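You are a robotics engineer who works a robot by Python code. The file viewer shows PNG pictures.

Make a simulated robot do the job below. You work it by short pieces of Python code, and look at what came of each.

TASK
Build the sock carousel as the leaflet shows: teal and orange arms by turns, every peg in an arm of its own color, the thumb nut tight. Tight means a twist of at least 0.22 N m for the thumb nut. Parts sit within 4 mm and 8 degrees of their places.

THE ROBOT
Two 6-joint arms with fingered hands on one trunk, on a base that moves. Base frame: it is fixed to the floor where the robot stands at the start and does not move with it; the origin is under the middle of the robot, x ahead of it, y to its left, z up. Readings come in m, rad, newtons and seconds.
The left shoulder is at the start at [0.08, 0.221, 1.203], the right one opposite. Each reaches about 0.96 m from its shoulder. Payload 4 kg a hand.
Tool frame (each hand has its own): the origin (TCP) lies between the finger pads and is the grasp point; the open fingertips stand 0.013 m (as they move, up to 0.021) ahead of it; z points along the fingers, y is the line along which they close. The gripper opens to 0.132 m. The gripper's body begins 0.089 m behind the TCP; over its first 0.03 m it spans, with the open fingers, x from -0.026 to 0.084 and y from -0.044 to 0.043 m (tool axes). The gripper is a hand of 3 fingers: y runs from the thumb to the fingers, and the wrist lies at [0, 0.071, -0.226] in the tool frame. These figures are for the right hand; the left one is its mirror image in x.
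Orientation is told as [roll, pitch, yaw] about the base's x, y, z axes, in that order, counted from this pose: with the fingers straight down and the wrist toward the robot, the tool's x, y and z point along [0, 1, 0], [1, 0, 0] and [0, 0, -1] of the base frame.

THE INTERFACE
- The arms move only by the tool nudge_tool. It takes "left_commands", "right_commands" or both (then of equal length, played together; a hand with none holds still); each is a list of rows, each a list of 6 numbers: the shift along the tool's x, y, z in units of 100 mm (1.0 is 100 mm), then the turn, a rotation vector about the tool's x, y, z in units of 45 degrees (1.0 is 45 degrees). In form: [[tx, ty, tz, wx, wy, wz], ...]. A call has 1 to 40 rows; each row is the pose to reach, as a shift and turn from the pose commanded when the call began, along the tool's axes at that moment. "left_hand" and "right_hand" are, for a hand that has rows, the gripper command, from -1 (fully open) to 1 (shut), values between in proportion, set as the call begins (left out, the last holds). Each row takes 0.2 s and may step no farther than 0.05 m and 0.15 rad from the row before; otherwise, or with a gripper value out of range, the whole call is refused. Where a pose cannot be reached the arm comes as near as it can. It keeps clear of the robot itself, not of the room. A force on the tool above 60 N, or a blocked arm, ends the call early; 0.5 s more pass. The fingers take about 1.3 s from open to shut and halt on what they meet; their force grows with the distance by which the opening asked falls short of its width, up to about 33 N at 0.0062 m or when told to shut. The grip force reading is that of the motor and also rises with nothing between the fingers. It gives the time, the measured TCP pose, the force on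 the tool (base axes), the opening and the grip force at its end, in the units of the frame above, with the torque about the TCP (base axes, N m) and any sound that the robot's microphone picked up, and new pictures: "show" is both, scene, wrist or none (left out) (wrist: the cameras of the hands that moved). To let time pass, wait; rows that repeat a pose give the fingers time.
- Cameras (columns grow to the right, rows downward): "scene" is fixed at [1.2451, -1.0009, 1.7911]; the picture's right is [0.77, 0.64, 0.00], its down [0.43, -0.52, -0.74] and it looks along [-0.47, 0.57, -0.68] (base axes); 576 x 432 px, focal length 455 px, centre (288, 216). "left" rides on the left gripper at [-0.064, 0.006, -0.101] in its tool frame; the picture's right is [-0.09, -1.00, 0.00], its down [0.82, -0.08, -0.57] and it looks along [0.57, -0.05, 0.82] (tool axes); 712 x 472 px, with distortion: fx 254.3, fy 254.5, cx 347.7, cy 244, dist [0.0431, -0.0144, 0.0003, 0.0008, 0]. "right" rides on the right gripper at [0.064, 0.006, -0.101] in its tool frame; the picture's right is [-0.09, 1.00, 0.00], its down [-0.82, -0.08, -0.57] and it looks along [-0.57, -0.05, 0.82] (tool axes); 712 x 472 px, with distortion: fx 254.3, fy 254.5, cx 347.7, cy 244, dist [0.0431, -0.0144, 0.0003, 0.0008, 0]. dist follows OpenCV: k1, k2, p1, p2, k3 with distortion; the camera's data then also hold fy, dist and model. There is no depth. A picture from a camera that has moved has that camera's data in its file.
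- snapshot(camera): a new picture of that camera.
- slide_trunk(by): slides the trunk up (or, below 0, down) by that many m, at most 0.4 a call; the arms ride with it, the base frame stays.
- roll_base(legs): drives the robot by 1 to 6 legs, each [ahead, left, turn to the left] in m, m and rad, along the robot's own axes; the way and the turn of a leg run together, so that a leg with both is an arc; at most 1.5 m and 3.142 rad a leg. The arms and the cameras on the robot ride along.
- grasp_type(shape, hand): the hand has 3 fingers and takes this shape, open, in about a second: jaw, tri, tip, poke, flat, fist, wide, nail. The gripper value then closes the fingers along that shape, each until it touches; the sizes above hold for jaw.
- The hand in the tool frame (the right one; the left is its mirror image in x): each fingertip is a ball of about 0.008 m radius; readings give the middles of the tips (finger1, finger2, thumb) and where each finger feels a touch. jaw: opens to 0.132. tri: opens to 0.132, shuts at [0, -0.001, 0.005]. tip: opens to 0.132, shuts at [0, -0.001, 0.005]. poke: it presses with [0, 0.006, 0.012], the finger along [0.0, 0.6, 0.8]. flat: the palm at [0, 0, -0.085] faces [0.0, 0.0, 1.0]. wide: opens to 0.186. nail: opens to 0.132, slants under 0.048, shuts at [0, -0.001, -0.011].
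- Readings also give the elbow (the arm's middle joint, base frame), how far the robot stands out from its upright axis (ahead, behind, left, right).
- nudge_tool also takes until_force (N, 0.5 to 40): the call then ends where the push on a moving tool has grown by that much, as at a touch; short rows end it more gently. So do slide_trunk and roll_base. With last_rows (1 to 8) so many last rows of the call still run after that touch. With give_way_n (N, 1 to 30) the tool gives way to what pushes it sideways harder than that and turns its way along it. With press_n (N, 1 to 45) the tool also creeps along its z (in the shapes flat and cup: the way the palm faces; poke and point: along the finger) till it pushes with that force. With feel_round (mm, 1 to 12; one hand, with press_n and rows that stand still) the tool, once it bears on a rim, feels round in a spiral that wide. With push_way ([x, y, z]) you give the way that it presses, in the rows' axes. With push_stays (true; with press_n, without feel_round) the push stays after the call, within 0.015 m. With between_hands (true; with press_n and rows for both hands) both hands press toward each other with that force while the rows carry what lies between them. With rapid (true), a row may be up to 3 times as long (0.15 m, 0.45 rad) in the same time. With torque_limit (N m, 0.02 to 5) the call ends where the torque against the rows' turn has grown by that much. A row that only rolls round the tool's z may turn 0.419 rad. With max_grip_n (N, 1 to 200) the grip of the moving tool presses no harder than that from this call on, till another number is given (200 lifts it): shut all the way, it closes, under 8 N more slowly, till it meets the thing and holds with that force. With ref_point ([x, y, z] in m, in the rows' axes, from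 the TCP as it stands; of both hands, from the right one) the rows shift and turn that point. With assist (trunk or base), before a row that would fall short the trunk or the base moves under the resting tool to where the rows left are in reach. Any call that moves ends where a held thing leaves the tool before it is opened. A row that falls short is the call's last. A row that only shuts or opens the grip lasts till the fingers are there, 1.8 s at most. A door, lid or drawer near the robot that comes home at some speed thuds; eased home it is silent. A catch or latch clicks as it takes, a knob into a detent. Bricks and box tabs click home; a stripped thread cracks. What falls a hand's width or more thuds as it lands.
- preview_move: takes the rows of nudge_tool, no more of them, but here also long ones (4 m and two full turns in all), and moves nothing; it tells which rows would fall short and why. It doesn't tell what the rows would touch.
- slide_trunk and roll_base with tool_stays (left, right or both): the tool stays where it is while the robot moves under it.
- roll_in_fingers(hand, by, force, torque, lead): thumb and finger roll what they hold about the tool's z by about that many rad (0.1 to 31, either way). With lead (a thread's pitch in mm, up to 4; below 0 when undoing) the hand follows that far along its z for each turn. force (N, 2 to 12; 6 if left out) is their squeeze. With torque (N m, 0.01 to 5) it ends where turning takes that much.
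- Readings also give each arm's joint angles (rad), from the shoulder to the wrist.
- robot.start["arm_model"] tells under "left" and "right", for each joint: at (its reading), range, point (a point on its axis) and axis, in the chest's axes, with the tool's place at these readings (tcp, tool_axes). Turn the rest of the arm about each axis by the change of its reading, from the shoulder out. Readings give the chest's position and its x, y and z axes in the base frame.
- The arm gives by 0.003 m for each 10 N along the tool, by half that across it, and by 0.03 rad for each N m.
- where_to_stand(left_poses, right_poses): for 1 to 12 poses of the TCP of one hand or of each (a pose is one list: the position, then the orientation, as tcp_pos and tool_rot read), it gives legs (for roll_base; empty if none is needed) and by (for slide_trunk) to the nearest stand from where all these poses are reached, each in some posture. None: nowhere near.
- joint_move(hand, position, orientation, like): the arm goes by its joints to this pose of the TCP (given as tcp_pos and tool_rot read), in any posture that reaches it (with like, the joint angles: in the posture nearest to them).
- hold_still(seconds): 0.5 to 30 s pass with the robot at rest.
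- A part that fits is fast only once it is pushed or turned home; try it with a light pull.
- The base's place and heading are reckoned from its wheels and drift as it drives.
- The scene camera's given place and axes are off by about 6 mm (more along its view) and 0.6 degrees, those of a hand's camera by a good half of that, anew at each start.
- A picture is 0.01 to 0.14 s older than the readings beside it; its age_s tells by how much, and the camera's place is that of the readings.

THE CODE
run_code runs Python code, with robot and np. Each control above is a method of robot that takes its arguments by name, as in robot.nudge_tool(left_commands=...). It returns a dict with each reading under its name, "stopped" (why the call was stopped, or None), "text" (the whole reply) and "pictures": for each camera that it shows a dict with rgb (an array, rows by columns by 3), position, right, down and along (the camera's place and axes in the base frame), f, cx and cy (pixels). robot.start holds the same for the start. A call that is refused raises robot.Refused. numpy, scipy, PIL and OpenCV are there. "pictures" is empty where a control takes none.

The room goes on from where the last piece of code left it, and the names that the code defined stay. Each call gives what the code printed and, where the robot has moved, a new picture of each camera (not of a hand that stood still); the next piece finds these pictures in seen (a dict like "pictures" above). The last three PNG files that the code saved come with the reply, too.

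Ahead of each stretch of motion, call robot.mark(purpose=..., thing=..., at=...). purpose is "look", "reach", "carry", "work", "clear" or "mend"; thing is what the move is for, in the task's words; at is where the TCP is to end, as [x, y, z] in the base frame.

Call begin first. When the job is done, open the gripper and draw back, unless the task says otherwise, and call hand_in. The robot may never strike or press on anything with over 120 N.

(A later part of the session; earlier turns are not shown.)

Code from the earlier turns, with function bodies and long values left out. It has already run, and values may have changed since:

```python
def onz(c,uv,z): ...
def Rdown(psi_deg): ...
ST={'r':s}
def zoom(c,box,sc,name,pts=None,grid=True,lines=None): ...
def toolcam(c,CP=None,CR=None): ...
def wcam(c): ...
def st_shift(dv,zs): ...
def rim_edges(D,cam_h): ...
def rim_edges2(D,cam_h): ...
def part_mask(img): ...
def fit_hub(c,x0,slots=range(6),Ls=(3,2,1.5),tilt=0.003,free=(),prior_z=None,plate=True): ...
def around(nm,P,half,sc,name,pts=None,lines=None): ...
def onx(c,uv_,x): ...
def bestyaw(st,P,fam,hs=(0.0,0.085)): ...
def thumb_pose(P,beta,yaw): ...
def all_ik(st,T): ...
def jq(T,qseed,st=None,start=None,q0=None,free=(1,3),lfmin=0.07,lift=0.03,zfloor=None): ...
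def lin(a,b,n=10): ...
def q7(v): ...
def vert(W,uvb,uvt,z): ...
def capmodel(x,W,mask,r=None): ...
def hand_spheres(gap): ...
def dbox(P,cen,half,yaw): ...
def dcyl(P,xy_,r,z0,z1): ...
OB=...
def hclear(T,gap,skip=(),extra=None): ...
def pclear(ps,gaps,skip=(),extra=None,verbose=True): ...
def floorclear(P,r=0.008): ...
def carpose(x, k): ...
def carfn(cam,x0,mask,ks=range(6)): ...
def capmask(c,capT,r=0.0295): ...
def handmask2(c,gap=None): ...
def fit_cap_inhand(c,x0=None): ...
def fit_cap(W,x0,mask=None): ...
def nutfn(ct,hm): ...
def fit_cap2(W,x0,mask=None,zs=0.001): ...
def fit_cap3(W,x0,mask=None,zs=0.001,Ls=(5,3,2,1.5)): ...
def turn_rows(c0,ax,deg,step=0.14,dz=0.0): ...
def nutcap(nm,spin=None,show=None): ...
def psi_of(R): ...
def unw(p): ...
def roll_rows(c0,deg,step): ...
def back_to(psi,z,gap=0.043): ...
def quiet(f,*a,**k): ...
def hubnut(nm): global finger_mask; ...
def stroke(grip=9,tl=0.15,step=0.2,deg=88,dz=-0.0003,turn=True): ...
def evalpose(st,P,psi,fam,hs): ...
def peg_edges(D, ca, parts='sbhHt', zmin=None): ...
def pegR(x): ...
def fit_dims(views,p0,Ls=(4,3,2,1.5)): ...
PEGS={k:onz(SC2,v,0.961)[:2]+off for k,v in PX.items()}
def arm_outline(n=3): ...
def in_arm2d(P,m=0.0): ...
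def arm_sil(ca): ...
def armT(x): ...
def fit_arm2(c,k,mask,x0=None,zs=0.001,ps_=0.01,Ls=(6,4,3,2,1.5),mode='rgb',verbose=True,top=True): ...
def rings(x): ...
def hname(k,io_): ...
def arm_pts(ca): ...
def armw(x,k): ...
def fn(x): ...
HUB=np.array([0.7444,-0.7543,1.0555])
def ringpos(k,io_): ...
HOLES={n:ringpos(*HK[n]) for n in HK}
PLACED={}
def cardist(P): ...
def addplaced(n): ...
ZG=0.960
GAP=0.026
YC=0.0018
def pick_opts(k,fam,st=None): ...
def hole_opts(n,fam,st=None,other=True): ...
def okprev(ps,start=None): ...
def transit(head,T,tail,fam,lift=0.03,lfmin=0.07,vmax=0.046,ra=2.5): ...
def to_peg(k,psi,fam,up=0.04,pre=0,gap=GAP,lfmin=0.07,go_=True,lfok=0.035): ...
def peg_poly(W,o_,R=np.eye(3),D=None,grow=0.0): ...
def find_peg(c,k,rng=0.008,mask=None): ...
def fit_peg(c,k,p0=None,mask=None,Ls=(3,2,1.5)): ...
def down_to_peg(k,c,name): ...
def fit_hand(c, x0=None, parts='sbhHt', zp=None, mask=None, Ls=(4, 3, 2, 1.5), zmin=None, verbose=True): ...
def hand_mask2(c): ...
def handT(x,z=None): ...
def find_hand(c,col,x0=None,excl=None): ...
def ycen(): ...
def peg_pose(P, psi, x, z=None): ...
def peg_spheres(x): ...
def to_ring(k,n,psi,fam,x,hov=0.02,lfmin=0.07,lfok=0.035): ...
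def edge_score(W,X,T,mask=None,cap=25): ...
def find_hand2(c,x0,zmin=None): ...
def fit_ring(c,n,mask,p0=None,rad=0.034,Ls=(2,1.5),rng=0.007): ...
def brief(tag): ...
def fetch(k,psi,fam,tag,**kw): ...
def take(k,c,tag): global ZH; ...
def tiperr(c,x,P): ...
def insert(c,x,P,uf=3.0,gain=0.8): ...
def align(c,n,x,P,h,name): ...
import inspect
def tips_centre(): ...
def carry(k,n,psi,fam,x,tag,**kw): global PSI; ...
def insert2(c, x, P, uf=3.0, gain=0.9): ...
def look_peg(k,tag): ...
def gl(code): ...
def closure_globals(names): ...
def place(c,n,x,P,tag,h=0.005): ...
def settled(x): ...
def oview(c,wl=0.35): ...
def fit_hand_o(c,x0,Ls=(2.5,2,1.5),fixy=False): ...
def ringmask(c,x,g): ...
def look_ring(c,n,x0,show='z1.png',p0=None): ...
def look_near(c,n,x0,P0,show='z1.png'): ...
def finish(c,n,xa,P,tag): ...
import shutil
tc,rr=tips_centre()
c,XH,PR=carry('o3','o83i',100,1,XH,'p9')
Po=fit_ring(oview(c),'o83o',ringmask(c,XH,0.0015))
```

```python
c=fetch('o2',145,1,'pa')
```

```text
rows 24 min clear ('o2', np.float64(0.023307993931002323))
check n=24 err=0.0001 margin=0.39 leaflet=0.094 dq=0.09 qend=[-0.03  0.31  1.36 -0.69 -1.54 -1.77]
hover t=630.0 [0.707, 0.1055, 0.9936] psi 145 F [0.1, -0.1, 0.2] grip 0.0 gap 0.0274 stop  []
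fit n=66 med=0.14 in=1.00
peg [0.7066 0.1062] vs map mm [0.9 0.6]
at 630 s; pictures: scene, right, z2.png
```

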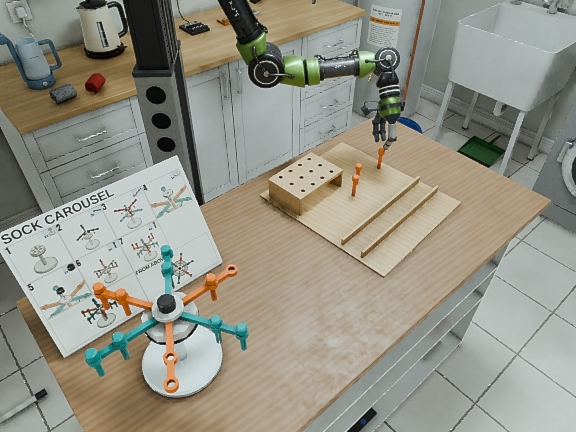

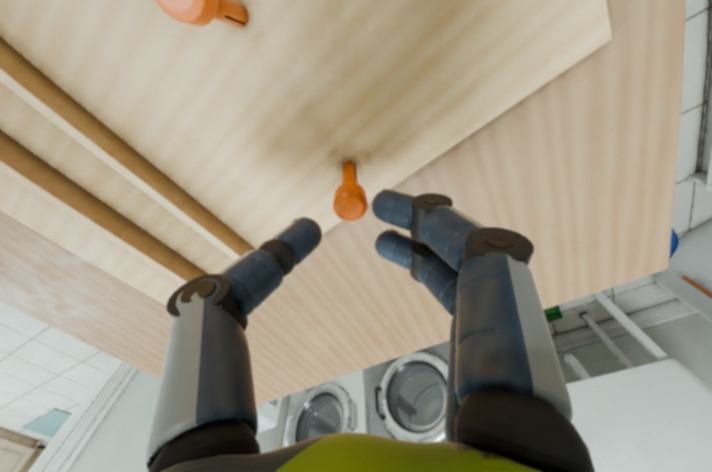

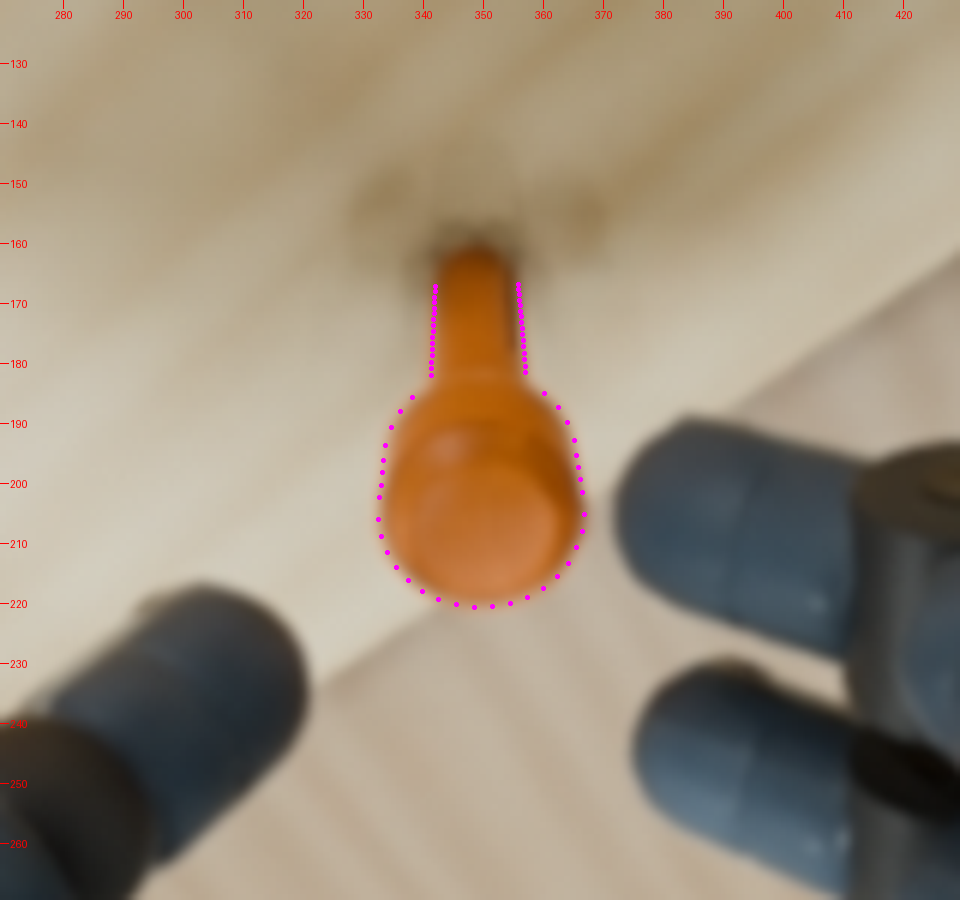

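```python
XH=take('o2',c,'pa'); tc,rr=tips_centre(); print(tc,rr)
shutil.copy('z1.png','z2.png')
assert len(ST['r']['right_touch'])==3 and 0.016<rr<0.0185 and np.abs(tc-[0,0.0015]).max()<0.003 and abs(XH[2])<0.08
c,XH,PR=carry('o2','o83o',119,1,XH,'pa')
```

```text
down t=631.3 [0.7089, 0.1031, 0.9609] psi 145 F [0.5, -0.4, -0.3] grip 0.0 gap 0.0274 stop  []
fit n=57 med=0.19 in=0.93
peg [0.7049 0.1061] error in tool mm [1.1 1.3] clear ('tray', np.float64(0.0585))
centre t=632.0 [0.7056, 0.1033, 0.9604] psi 145 F [-0.1, 0.4, -0.1] grip 0.0 gap 0.0274 stop  []
grip t=633.4 [0.7055, 0.1034, 0.9604] psi 145 F [-0.7, 1.0, 1.0] grip 4.7 gap 0.0142 stop  []
[[0.012, 0.0114, 0.0059], [-0.012, 0.0173, 0.0053], [0.0006, -0.0154, 0.0033]] [[0.0055, 0.0067, 0.0053], [-0.0084, 0.0123, 0.0053], [-0.0027, -0.0082, 0.0043]]
fit n=46 med=0.08 in=0.96
ZH 0.0129 [-0.0032  0.0014  0.041   0.0371] tip [-0.001  -0.001   0.0721]
[-0.003  0.002] 0.017751726614118973
Traceback (most recent call last):
  File "code226", line 3, in <module>
    assert len(ST['r']['right_touch'])==3 and 0.016<rr<0.0185 and np.abs(tc-[0,0.0015]).max()<0.003 and abs(XH[2])<0.08
           ^^^^^^^^^^^^^^^^^^^^^^^^^^^^^^^^^^^^^^^^^^^^^^^^^^^^^^^^^^^^^^^^^^^^^^^^^^^^^^^^^^^^^^^^^^^^^^^^^^^^^^^^^^^^
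AssertionError
at 633 s; pictures: scene, right, z1.png, z2.png
```

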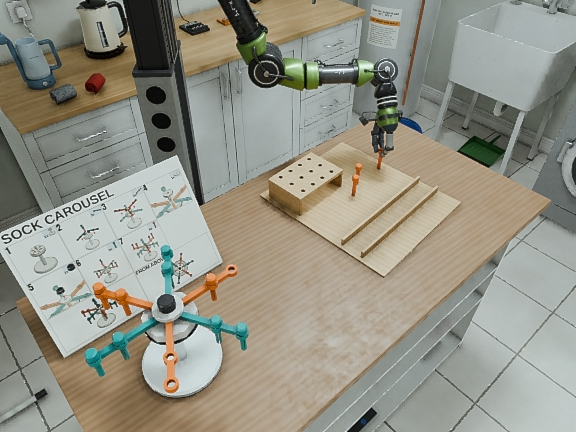

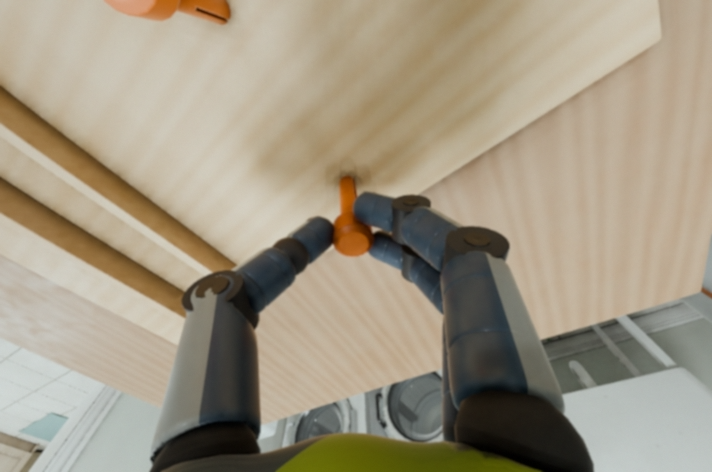

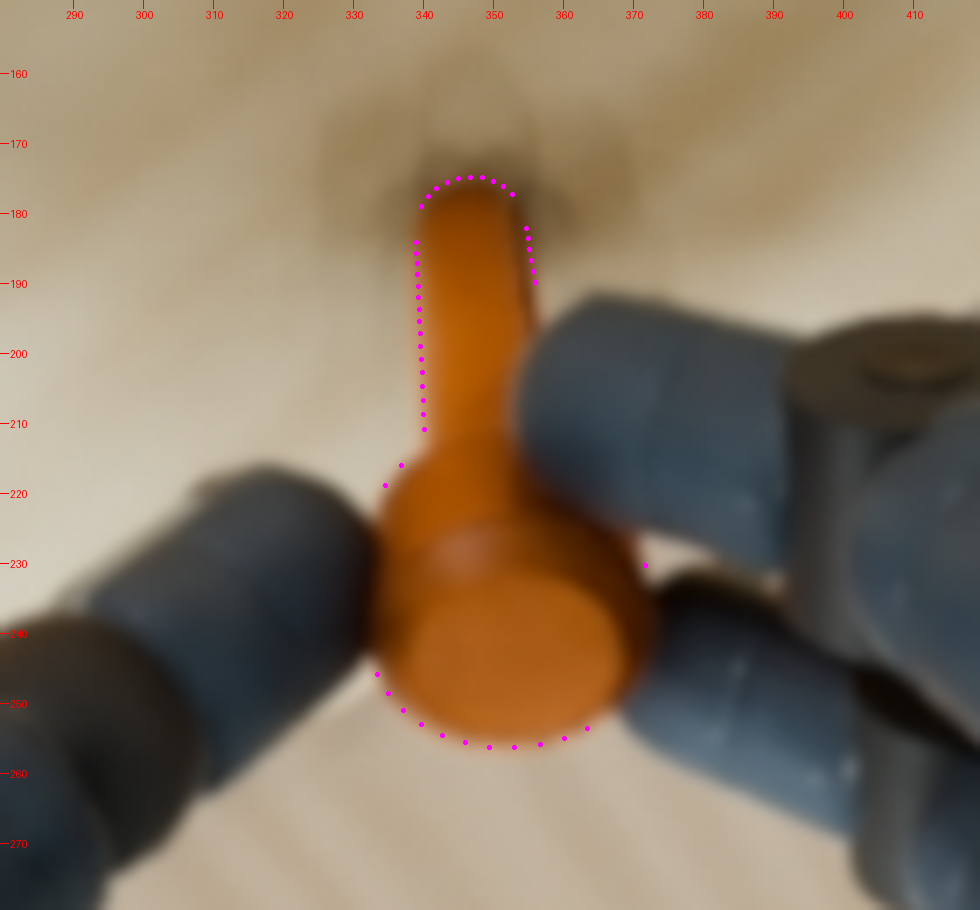

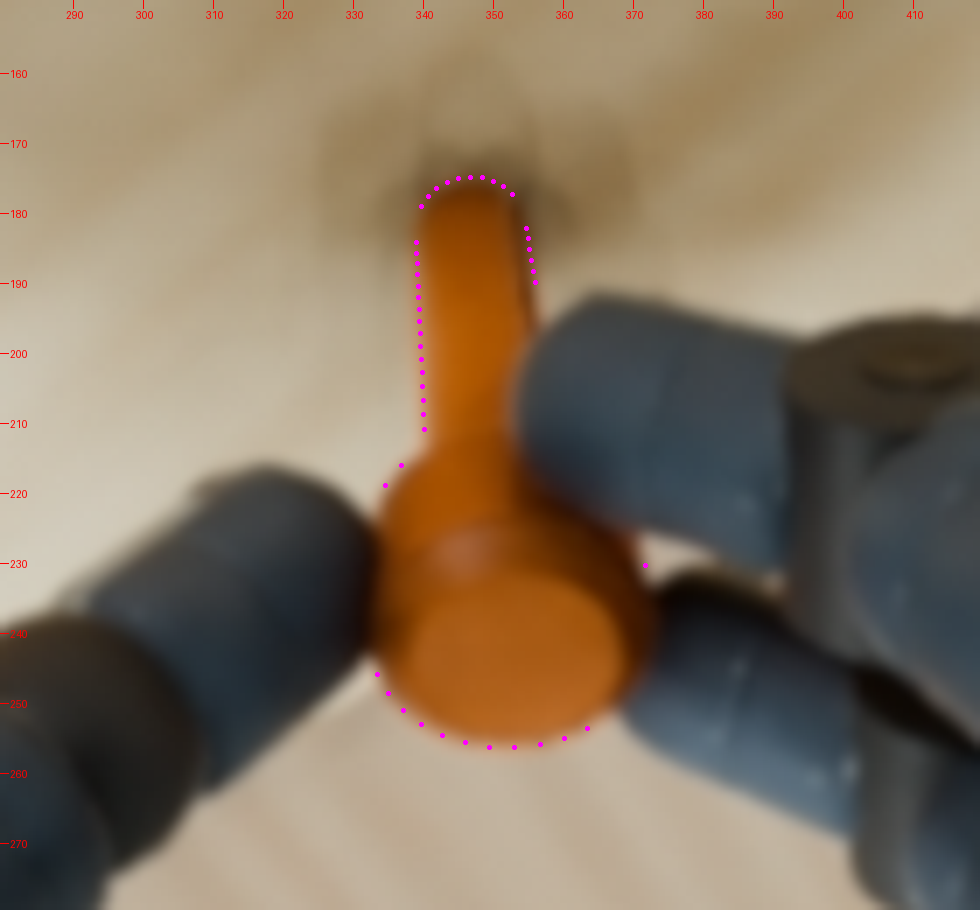

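```python
_settled=settled
settled=lambda x: np.r_[-0.003,0.0013,0.025,0.03]
c,XH,PR=carry('o2','o83o',119,1,XH,'pa')
settled=_settled
```

```text
rows 23 first [('tray', 7), ('tray', 30), ('tray', 68), ('o4', 98), ('o4', 89)] min clear ('car', np.float64(0.014999999999999908))
check n=23 err=0.0001 margin=0.20 leaflet=0.099 dq=0.11 qend=[ 1.45  0.55  1.46 -0.21 -1.37 -2.79]
hover t=639.1 [0.7619, -0.6079, 1.1584] psi 119 F [-0.6, 0.6, 0.3] grip 6.9 gap 0.0116 stop  []
tips centre mm [-3.3  1.4] 17.3
starts [array([-0.0036,  0.0014,  0.0177,  0.0085]), array([-0.0036,  0.0012,  0.0426,  0.0283]), array([-0.0036,  0.0012,  0.0422,  0.0277])]
fit n=39 med=0.16 in=1.00
fit n=16 med=0.30 in=0.69
peg [-0.0035  0.0012  0.0412  0.0264] lean [-11.  16.] ring-map mm [ 7.4 -3. ] tip-ring mm [-5.1  2.4 16.9]
at 639 s; pictures: scene, right, z1.png
```

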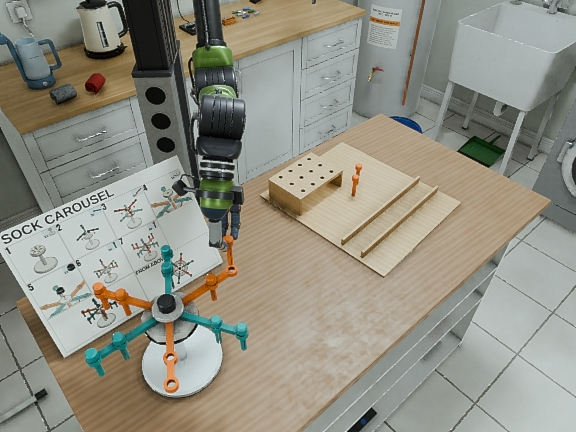

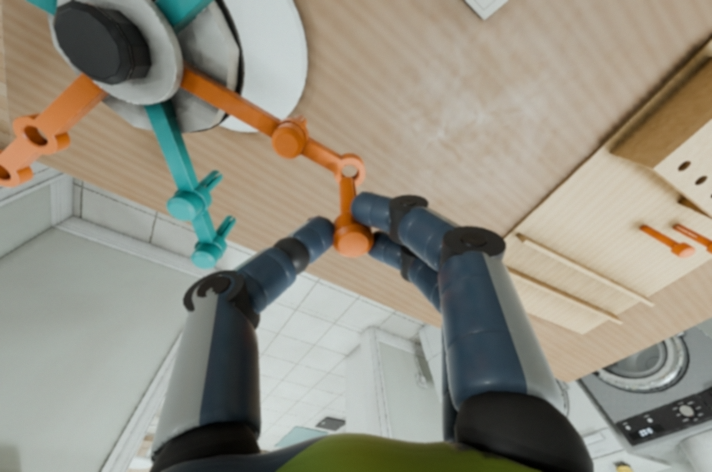

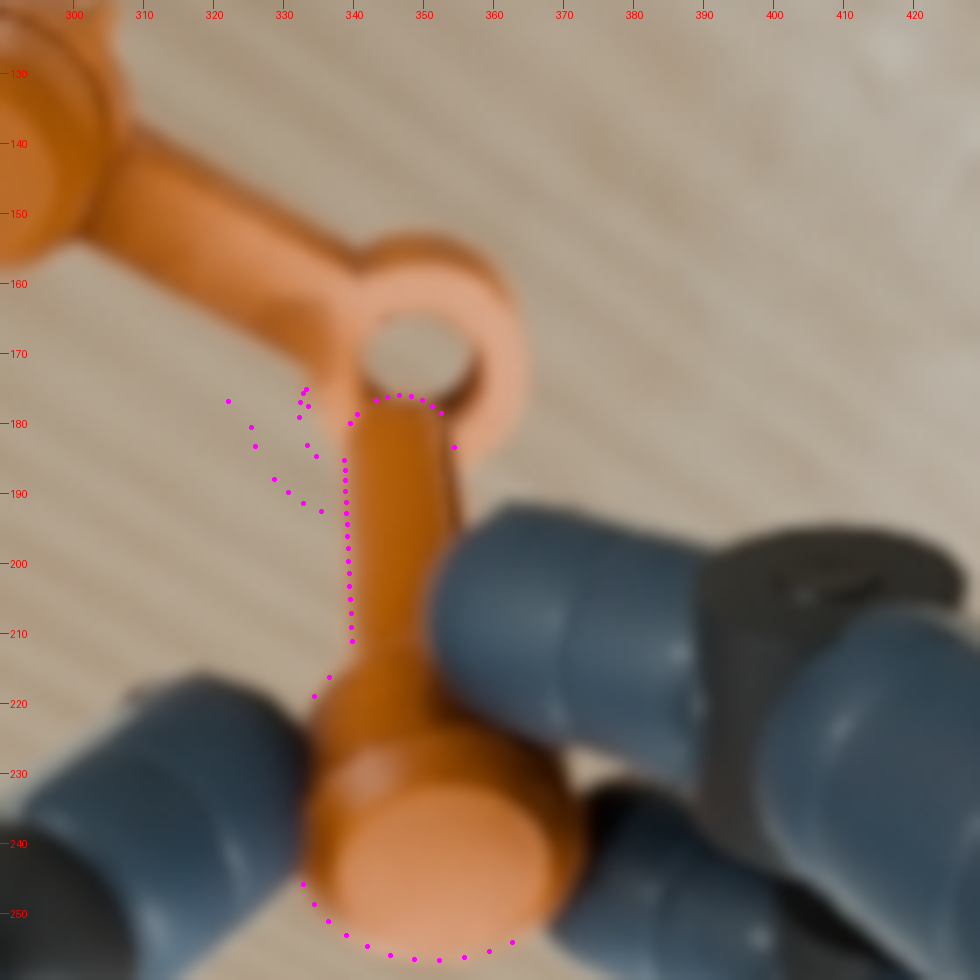

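```python
mk=ringmask(c,XH,0.0015)
P=fit_ring(c,'o83o',mk); print(((P-HOLES['o83o'])*1e3).round(1),(tiperr(c,XH,P)[0]*1e3).round(1)); zoom(c,(290,120,430,260),7,'z1.png',pts=ST['used'])
co=oview(c); co['rgb']=co['rgb'].copy(); co['rgb'][mk,2]=200; zoom(co,(290,120,430,260),7,'z2.png')
```

```text
fit n=10 med=0.20 in=0.80
[ 2.5 -8.7  0. ] [-0.2  8.2 16.9]
at 639 s; pictures: z1.png, z2.png
```

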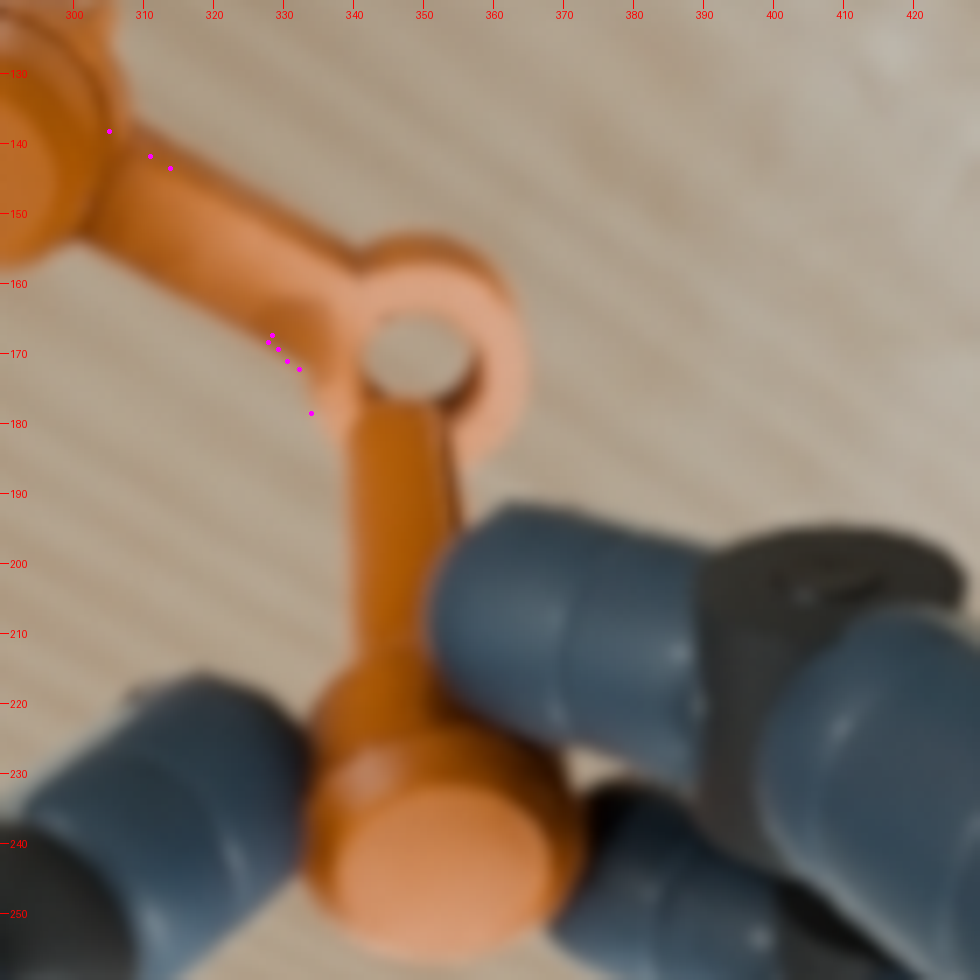

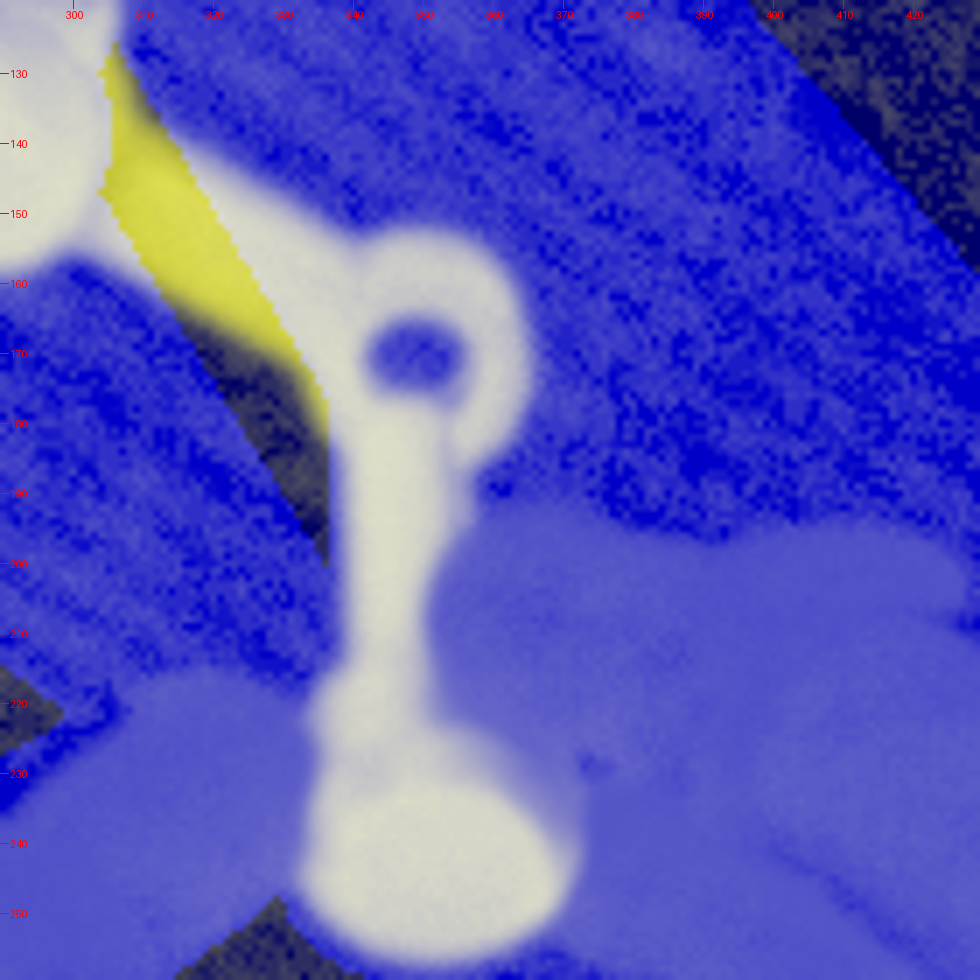

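```python
def ringmask(c,x,g):
    mk=hand_mask2(c)|peg_poly(toolcam(c),*handT(x),grow=g)
    for m_,P in PLACED.items():
        if np.linalg.norm(P[:2]-c['tcp'][0][:2])<0.075: mk=mk|peg_poly(wcam(c),P,grow=0.002)
    return mk
XH,PR=look_ring(c,'o83o',np.r_[-0.003,0.0013,0.025,0.03])
```

```text
starts [array([-0.0035,  0.0014,  0.0258,  0.0245]), array([-0.0036,  0.0012,  0.0428,  0.0284]), array([-0.0036,  0.0012,  0.0419,  0.0277])]
fit n=39 med=0.16 in=1.00
fit n=63 med=0.26 in=0.89
peg [-0.0035  0.0012  0.0413  0.0261] lean [-11.  16.] ring-map mm [0.3 1.2] tip-ring mm [ 2.  -1.8 16.9]
at 639 s; pictures: z1.png
```

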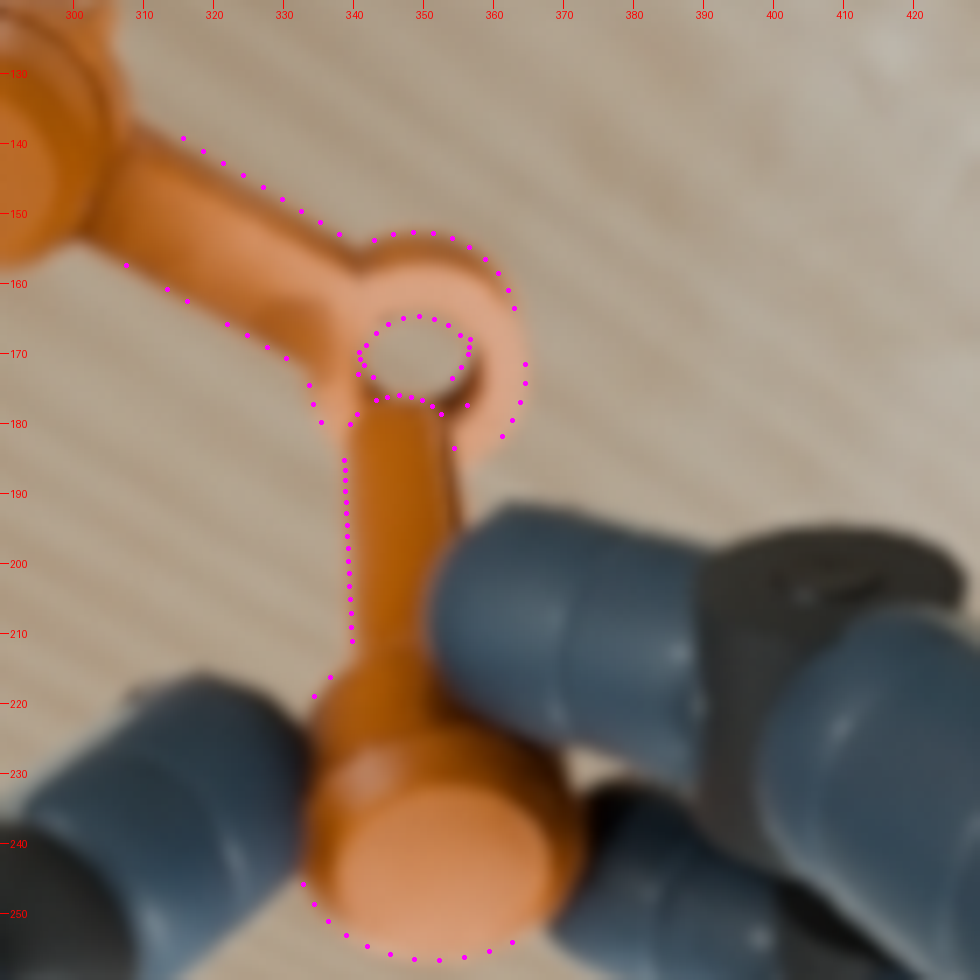

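```python
c,x1,P=align(c,'o83o',XH,PR,0.005,'paq')
```

```text
near t=640.0 [0.7622, -0.6068, 1.1462] psi 119 F [1.2, -0.4, 0.0] grip 6.8 gap 0.0115 stop  []
starts [array([-0.0034,  0.0012,  0.0245,  0.0213]), array([-0.0034,  0.0012,  0.0232,  0.0217]), array([-0.0034,  0.0012,  0.0241,  0.0215])]
fit n=39 med=0.11 in=0.87
fit n=56 med=0.34 in=0.80
peg [-0.0035  0.0012  0.0234  0.0261] lean [ 12. -15.] ring moved mm [-0.4 -0.9] tip-ring mm [-0.3  1.8  5. ]
at 640 s; pictures: scene, right, z1.png
```

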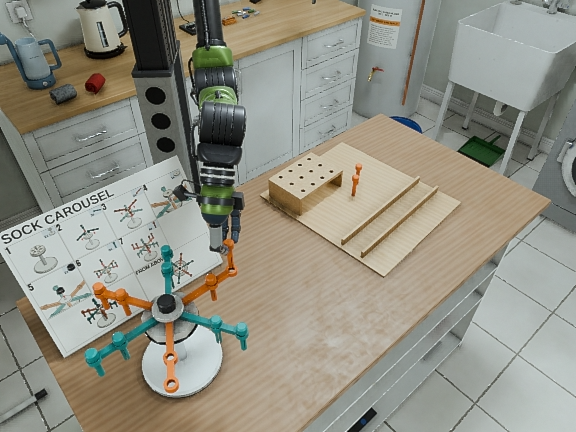

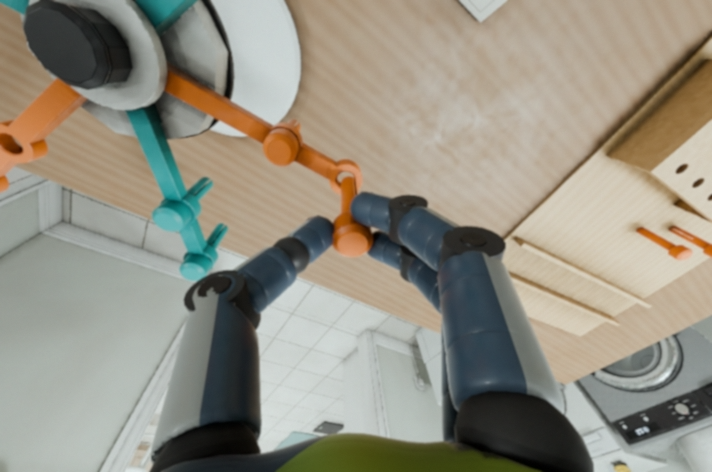

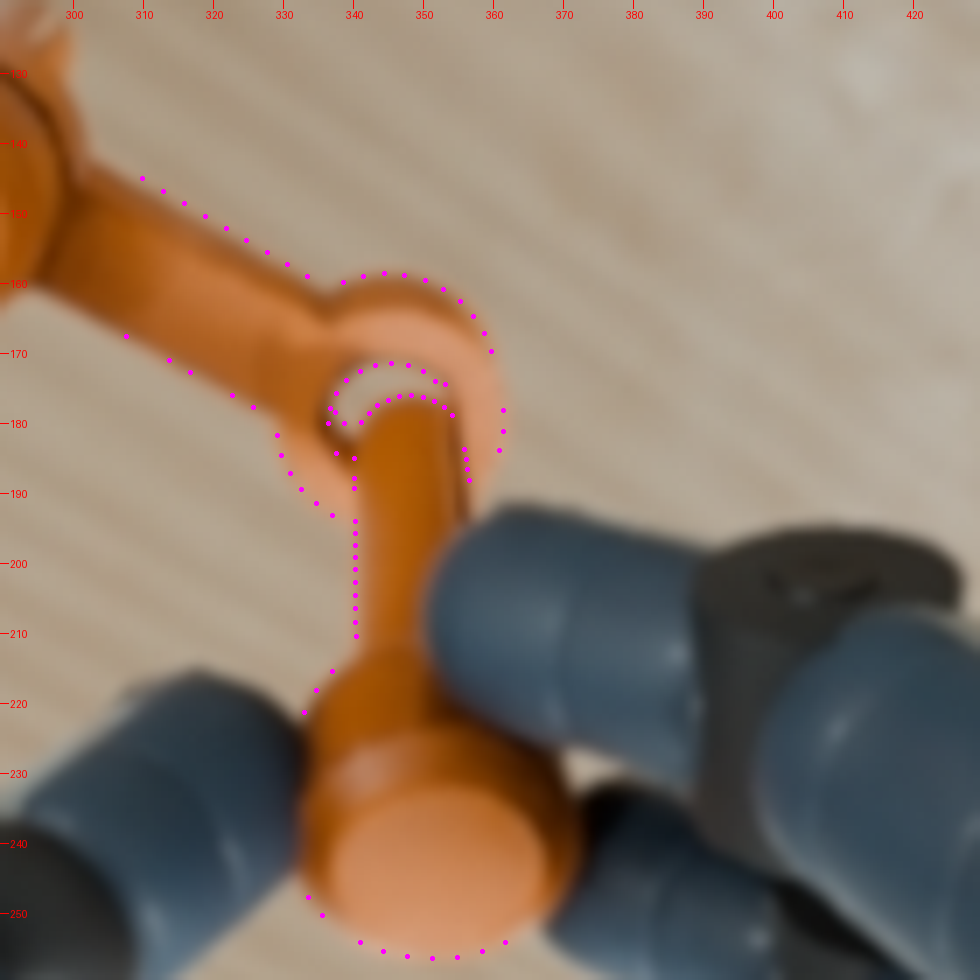

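```python
xa=x1.copy(); xa[2]=0.027; xa[3]=0.023
finish(c,'o83o',xa,P,'pa')
```

```text
shift mm [-0.5 -0.5  0. ] turn [-0.014 -0.007 -0.001]
insert t=644.5 [0.7618, -0.6081, 1.084] psi 119 F [-0.3, -0.4, 1.9] grip 7.3 gap 0.0114 stop stopped in row 19 (right hand): the forc []
head underside above ring mm 2.2
at 644 s; pictures: scene, right, z2.png
```

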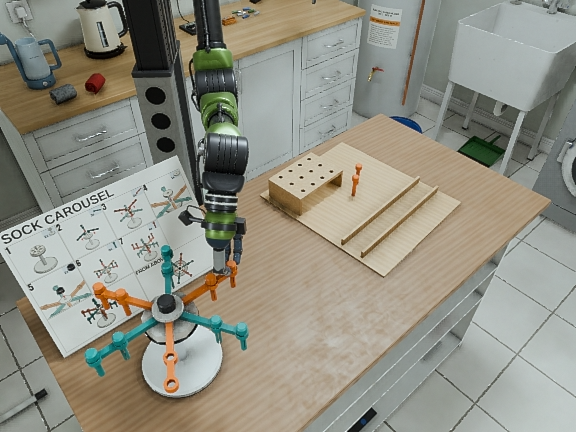

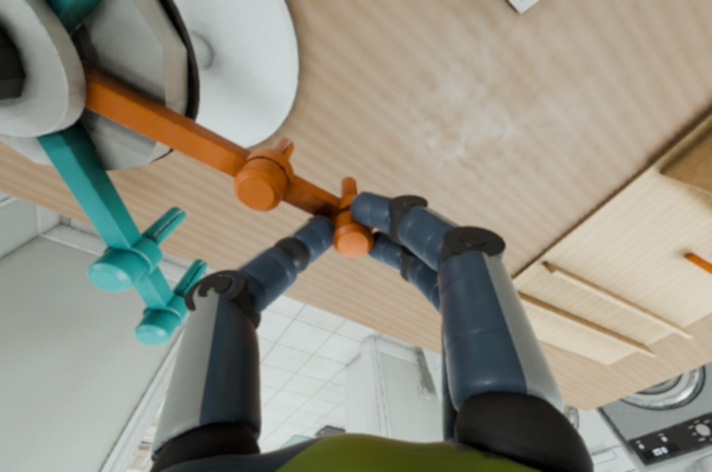

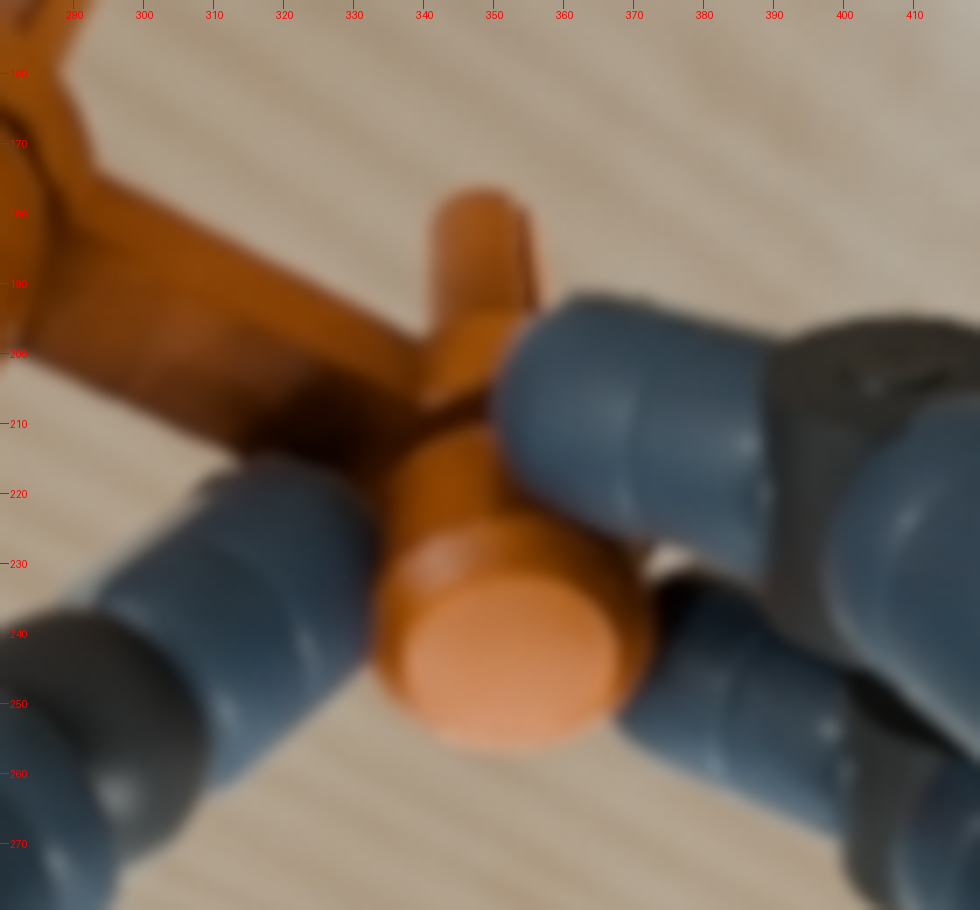

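```python
for ps_ in range(160,185,5):
    R=Rdown(ps_); print(ps_,[(a,round(b*1e3,1)) for a,b in hclear((np.r_[PEGS['o5'],ZG]-R@[0,YC,0],R),GAP,skip=('o5',))[:2]])
c=fetch('o5',172,1,'pb')
```

```text
160 [('o4', np.float64(13.6)), ('rack', np.float64(18.8))]
165 [('o4', np.float64(15.3)), ('rack', np.float64(19.0))]
170 [('o4', np.float64(17.2)), ('rack', np.float64(19.5))]
175 [('o4', np.float64(19.4)), ('rack', np.float64(20.2))]
180 [('rack', np.float64(20.0)), ('o4', np.float64(21.5))]
rows 18 min clear ('o5', np.float64(0.023307993931002344))
check n=18 err=0.0001 margin=0.24 leaflet=0.080 dq=0.09 qend=[ 0.35  0.02  1.74 -0.38 -1.16 -2.55]
hover t=650.0 [0.7225, -0.0593, 0.9929] psi 172 F [-0.3, -0.1, -0.1] grip 0.0 gap 0.025 stop  []
fit n=62 med=0.10 in=1.00
peg [ 0.72   -0.0601] vs map mm [-1.8 -0.2]
at 650 s; pictures: scene, right, z2.png
```

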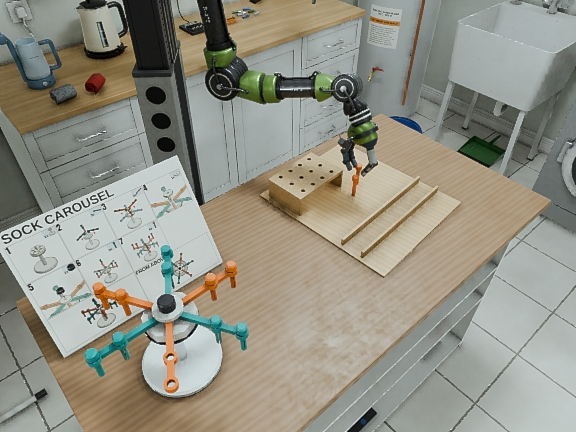

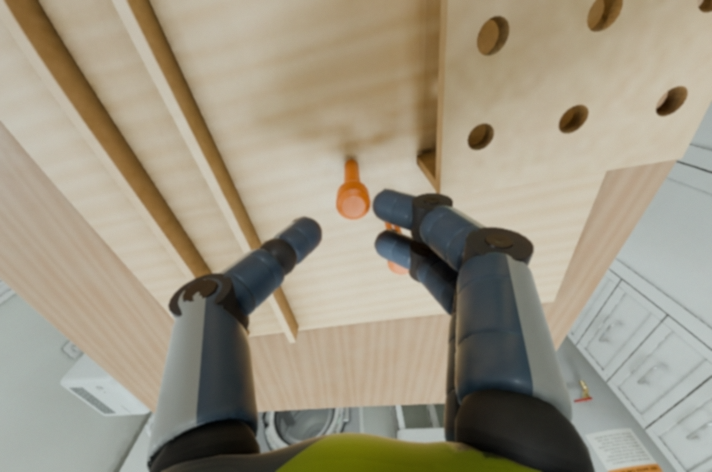

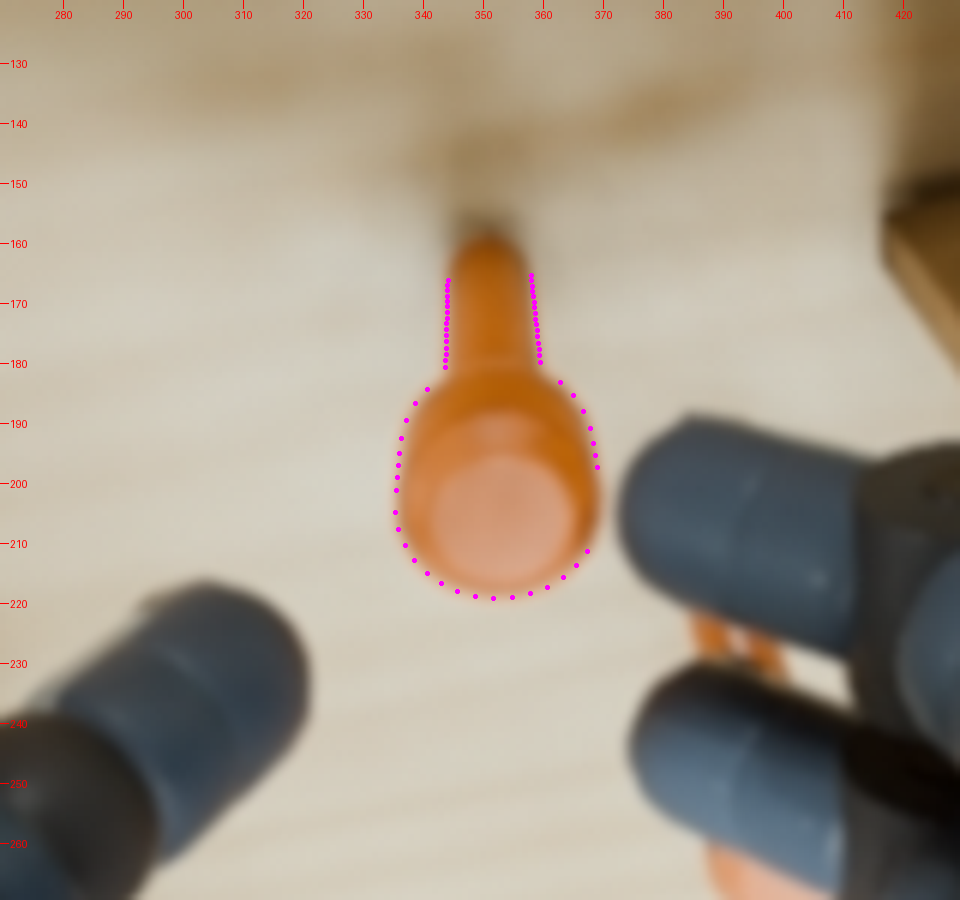

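```python
exec(inspect.getsource(take).replace('>0.0016','>0.0022').replace('0.8*e','0.6*e'))
XH=take('o5',c,'pb'); tc,rr=tips_centre(); print(tc,rr)
for dv,zs in ((-0.20,1.49),(-0.21,1.50),(-0.225,1.51),(-0.24,1.52)):
    st=st_shift(dv,zs); print('---',dv,zs)
    for n in ('o323i','o323o'): hole_opts(n,1,st)
    OB_=OB.pop('o5',None); pick_opts('o4',1,st)
```

```text
down t=651.5 [0.7227, -0.0611, 0.96] psi 172 F [-0.5, 0.1, -0.3] grip 0.1 gap 0.025 stop  []
fit n=59 med=0.13 in=0.95
peg [ 0.7191 -0.0606] error in tool mm [0.6 0.8] clear ('rack', np.float64(0.01834650681489866))
grip t=652.9 [0.7229, -0.0612, 0.9598] psi 172 F [-0.5, 0.0, -1.3] grip 7.3 gap 0.0117 stop  []
[[0.012, 0.0159, 0.0044], [-0.0121, 0.0151, 0.0059], [0.0003, -0.0138, 0.0043]] [[0.0079, 0.0095, 0.0056], [-0.0068, 0.0113, 0.0057], [-0.0016, -0.0068, 0.0033]]
fit n=50 med=0.14 in=0.98
ZH 0.0126 [-0.0008  0.0023  0.042  -0.0151] tip [-0.0016 -0.0002  0.0718]
[0.0004 0.0033] 0.017133407413917005
--- -0.2 1.49
o323i 63(100) m0.24 q4 0.57 lf147 nb27 | 73(110) m0.30 q4 0.72 lf119 nb28 | 83(120) m0.37 q4 0.83 lf98 nb23 | 93(130) m0.43 q4 0.92 lf80 nb18 | 103(140) m0.49 q4 0.99 lf66 nb13 | 113(150) m0.36 q4 1.04 lf55 nb9 | 123(160) m0.20 q4 1.08 lf46 nb5
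o323o 103(140) m0.46 q4 0.49 lf158 nb4 | 113(150) m0.42 q4 0.61 lf136 nb2 | 123(160) m0.24 q4 0.68 lf122 nb2
o4 132(90) m0.11 rack 39 | 142(100) m0.20 rack 35 | 152(110) m0.28 rack 31 | 162(120) m0.37 rack 27 | 172(130) m0.45 rack 24 | 182(140) m0.52 rack 21 | 192(150) m0.39 rack 18 | 202(160) m0.22 rack 16
--- -0.21 1.5
o323i 54(90) m0.17 q4 0.34 lf180 nb24 | 64(100) m0.24 q4 0.60 lf146 nb28 | 74(110) m0.30 q4 0.74 lf119 nb27 | 84(120) m0.37 q4 0.85 lf98 nb23 | 94(130) m0.43 q4 0.93 lf81 nb18 | 104(140) m0.49 q4 1.00 lf67 nb13 | 114(150) m0.36 q4 1.05 lf56 nb8 | 124(160) m0.20 q4 1.09 lf48 nb4
o323o 104(140) m0.49 q4 0.53 lf157 nb4 | 114(150) m0.42 q4 0.64 lf135 nb2 | 124(160) m0.24 q4 0.71 lf122 nb2
o4 132(90) m0.14 rack 39 | 142(100) m0.23 rack 35 | 152(110) m0.32 rack 31 | 162(120) m0.40 rack 27 | 172(130) m0.48 rack 24 | 182(140) m0.56 rack 20 | 192(150) m0.40 rack 18 | 202(160) m0.23 rack 16
--- -0.225 1.51
o323i 55(90) m0.16 q4 0.45 lf177 nb24 | 65(100) m0.23 q4 0.65 lf142 nb28 | 75(110) m0.30 q4 0.78 lf117 nb27 | 85(120) m0.37 q4 0.88 lf97 nb22 | 95(130) m0.43 q4 0.96 lf80 nb18 | 105(140) m0.49 q4 1.03 lf67 nb12 | 115(150) m0.36 q4 1.08 lf56 nb8 | 125(160) m0.20 q4 1.11 lf48 nb4
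o323o 95(130) m0.38 q4 0.41 lf179 nb7 | 105(140) m0.55 q4 0.58 lf151 nb3 | 115(150) m0.42 q4 0.68 lf132 nb2 | 125(160) m0.23 q4 0.74 lf119 nb2
o4 123(80) m0.10 rack 38 | 133(90) m0.18 rack 38 | 143(100) m0.27 rack 34 | 153(110) m0.36 rack 30 | 163(120) m0.44 rack 27 | 173(130) m0.52 rack 23 | 183(140) m0.59 rack 20 | 193(150) m0.42 rack 17 | 203(160) m0.24 rack 16
--- -0.24 1.52
o323i 56(90) m0.15 q4 0.52 lf170 nb25 | 66(100) m0.22 q4 0.68 lf138 nb29 | 76(110) m0.30 q4 0.81 lf115 nb26 | 86(120) m0.37 q4 0.90 lf95 nb22 | 96(130) m0.43 q4 0.98 lf79 nb17 | 106(140) m0.49 q4 1.05 lf66 nb12 | 116(150) m0.37 q4 1.09 lf56 nb7 | 126(160) m0.20 q4 1.13 lf48 nb4
o323o 96(130) m0.45 q4 0.49 lf174 nb6 | 106(140) m0.59 q4 0.63 lf147 nb3 | 116(150) m0.42 q4 0.72 lf129 nb2 | 126(160) m0.23 q4 0.78 lf117 nb2
o4 124(80) m0.15 rack 38 | 134(90) m0.23 rack 38 | 144(100) m0.31 rack 34 | 154(110) m0.40 rack 30 | 164(120) m0.48 rack 26 | 174(130) m0.57 rack 23 | 184(140) m0.61 rack 20 | 194(150) m0.44 rack 17 | 204(160) m0.25 rack 16
at 653 s; pictures: scene, right, z1.png
```

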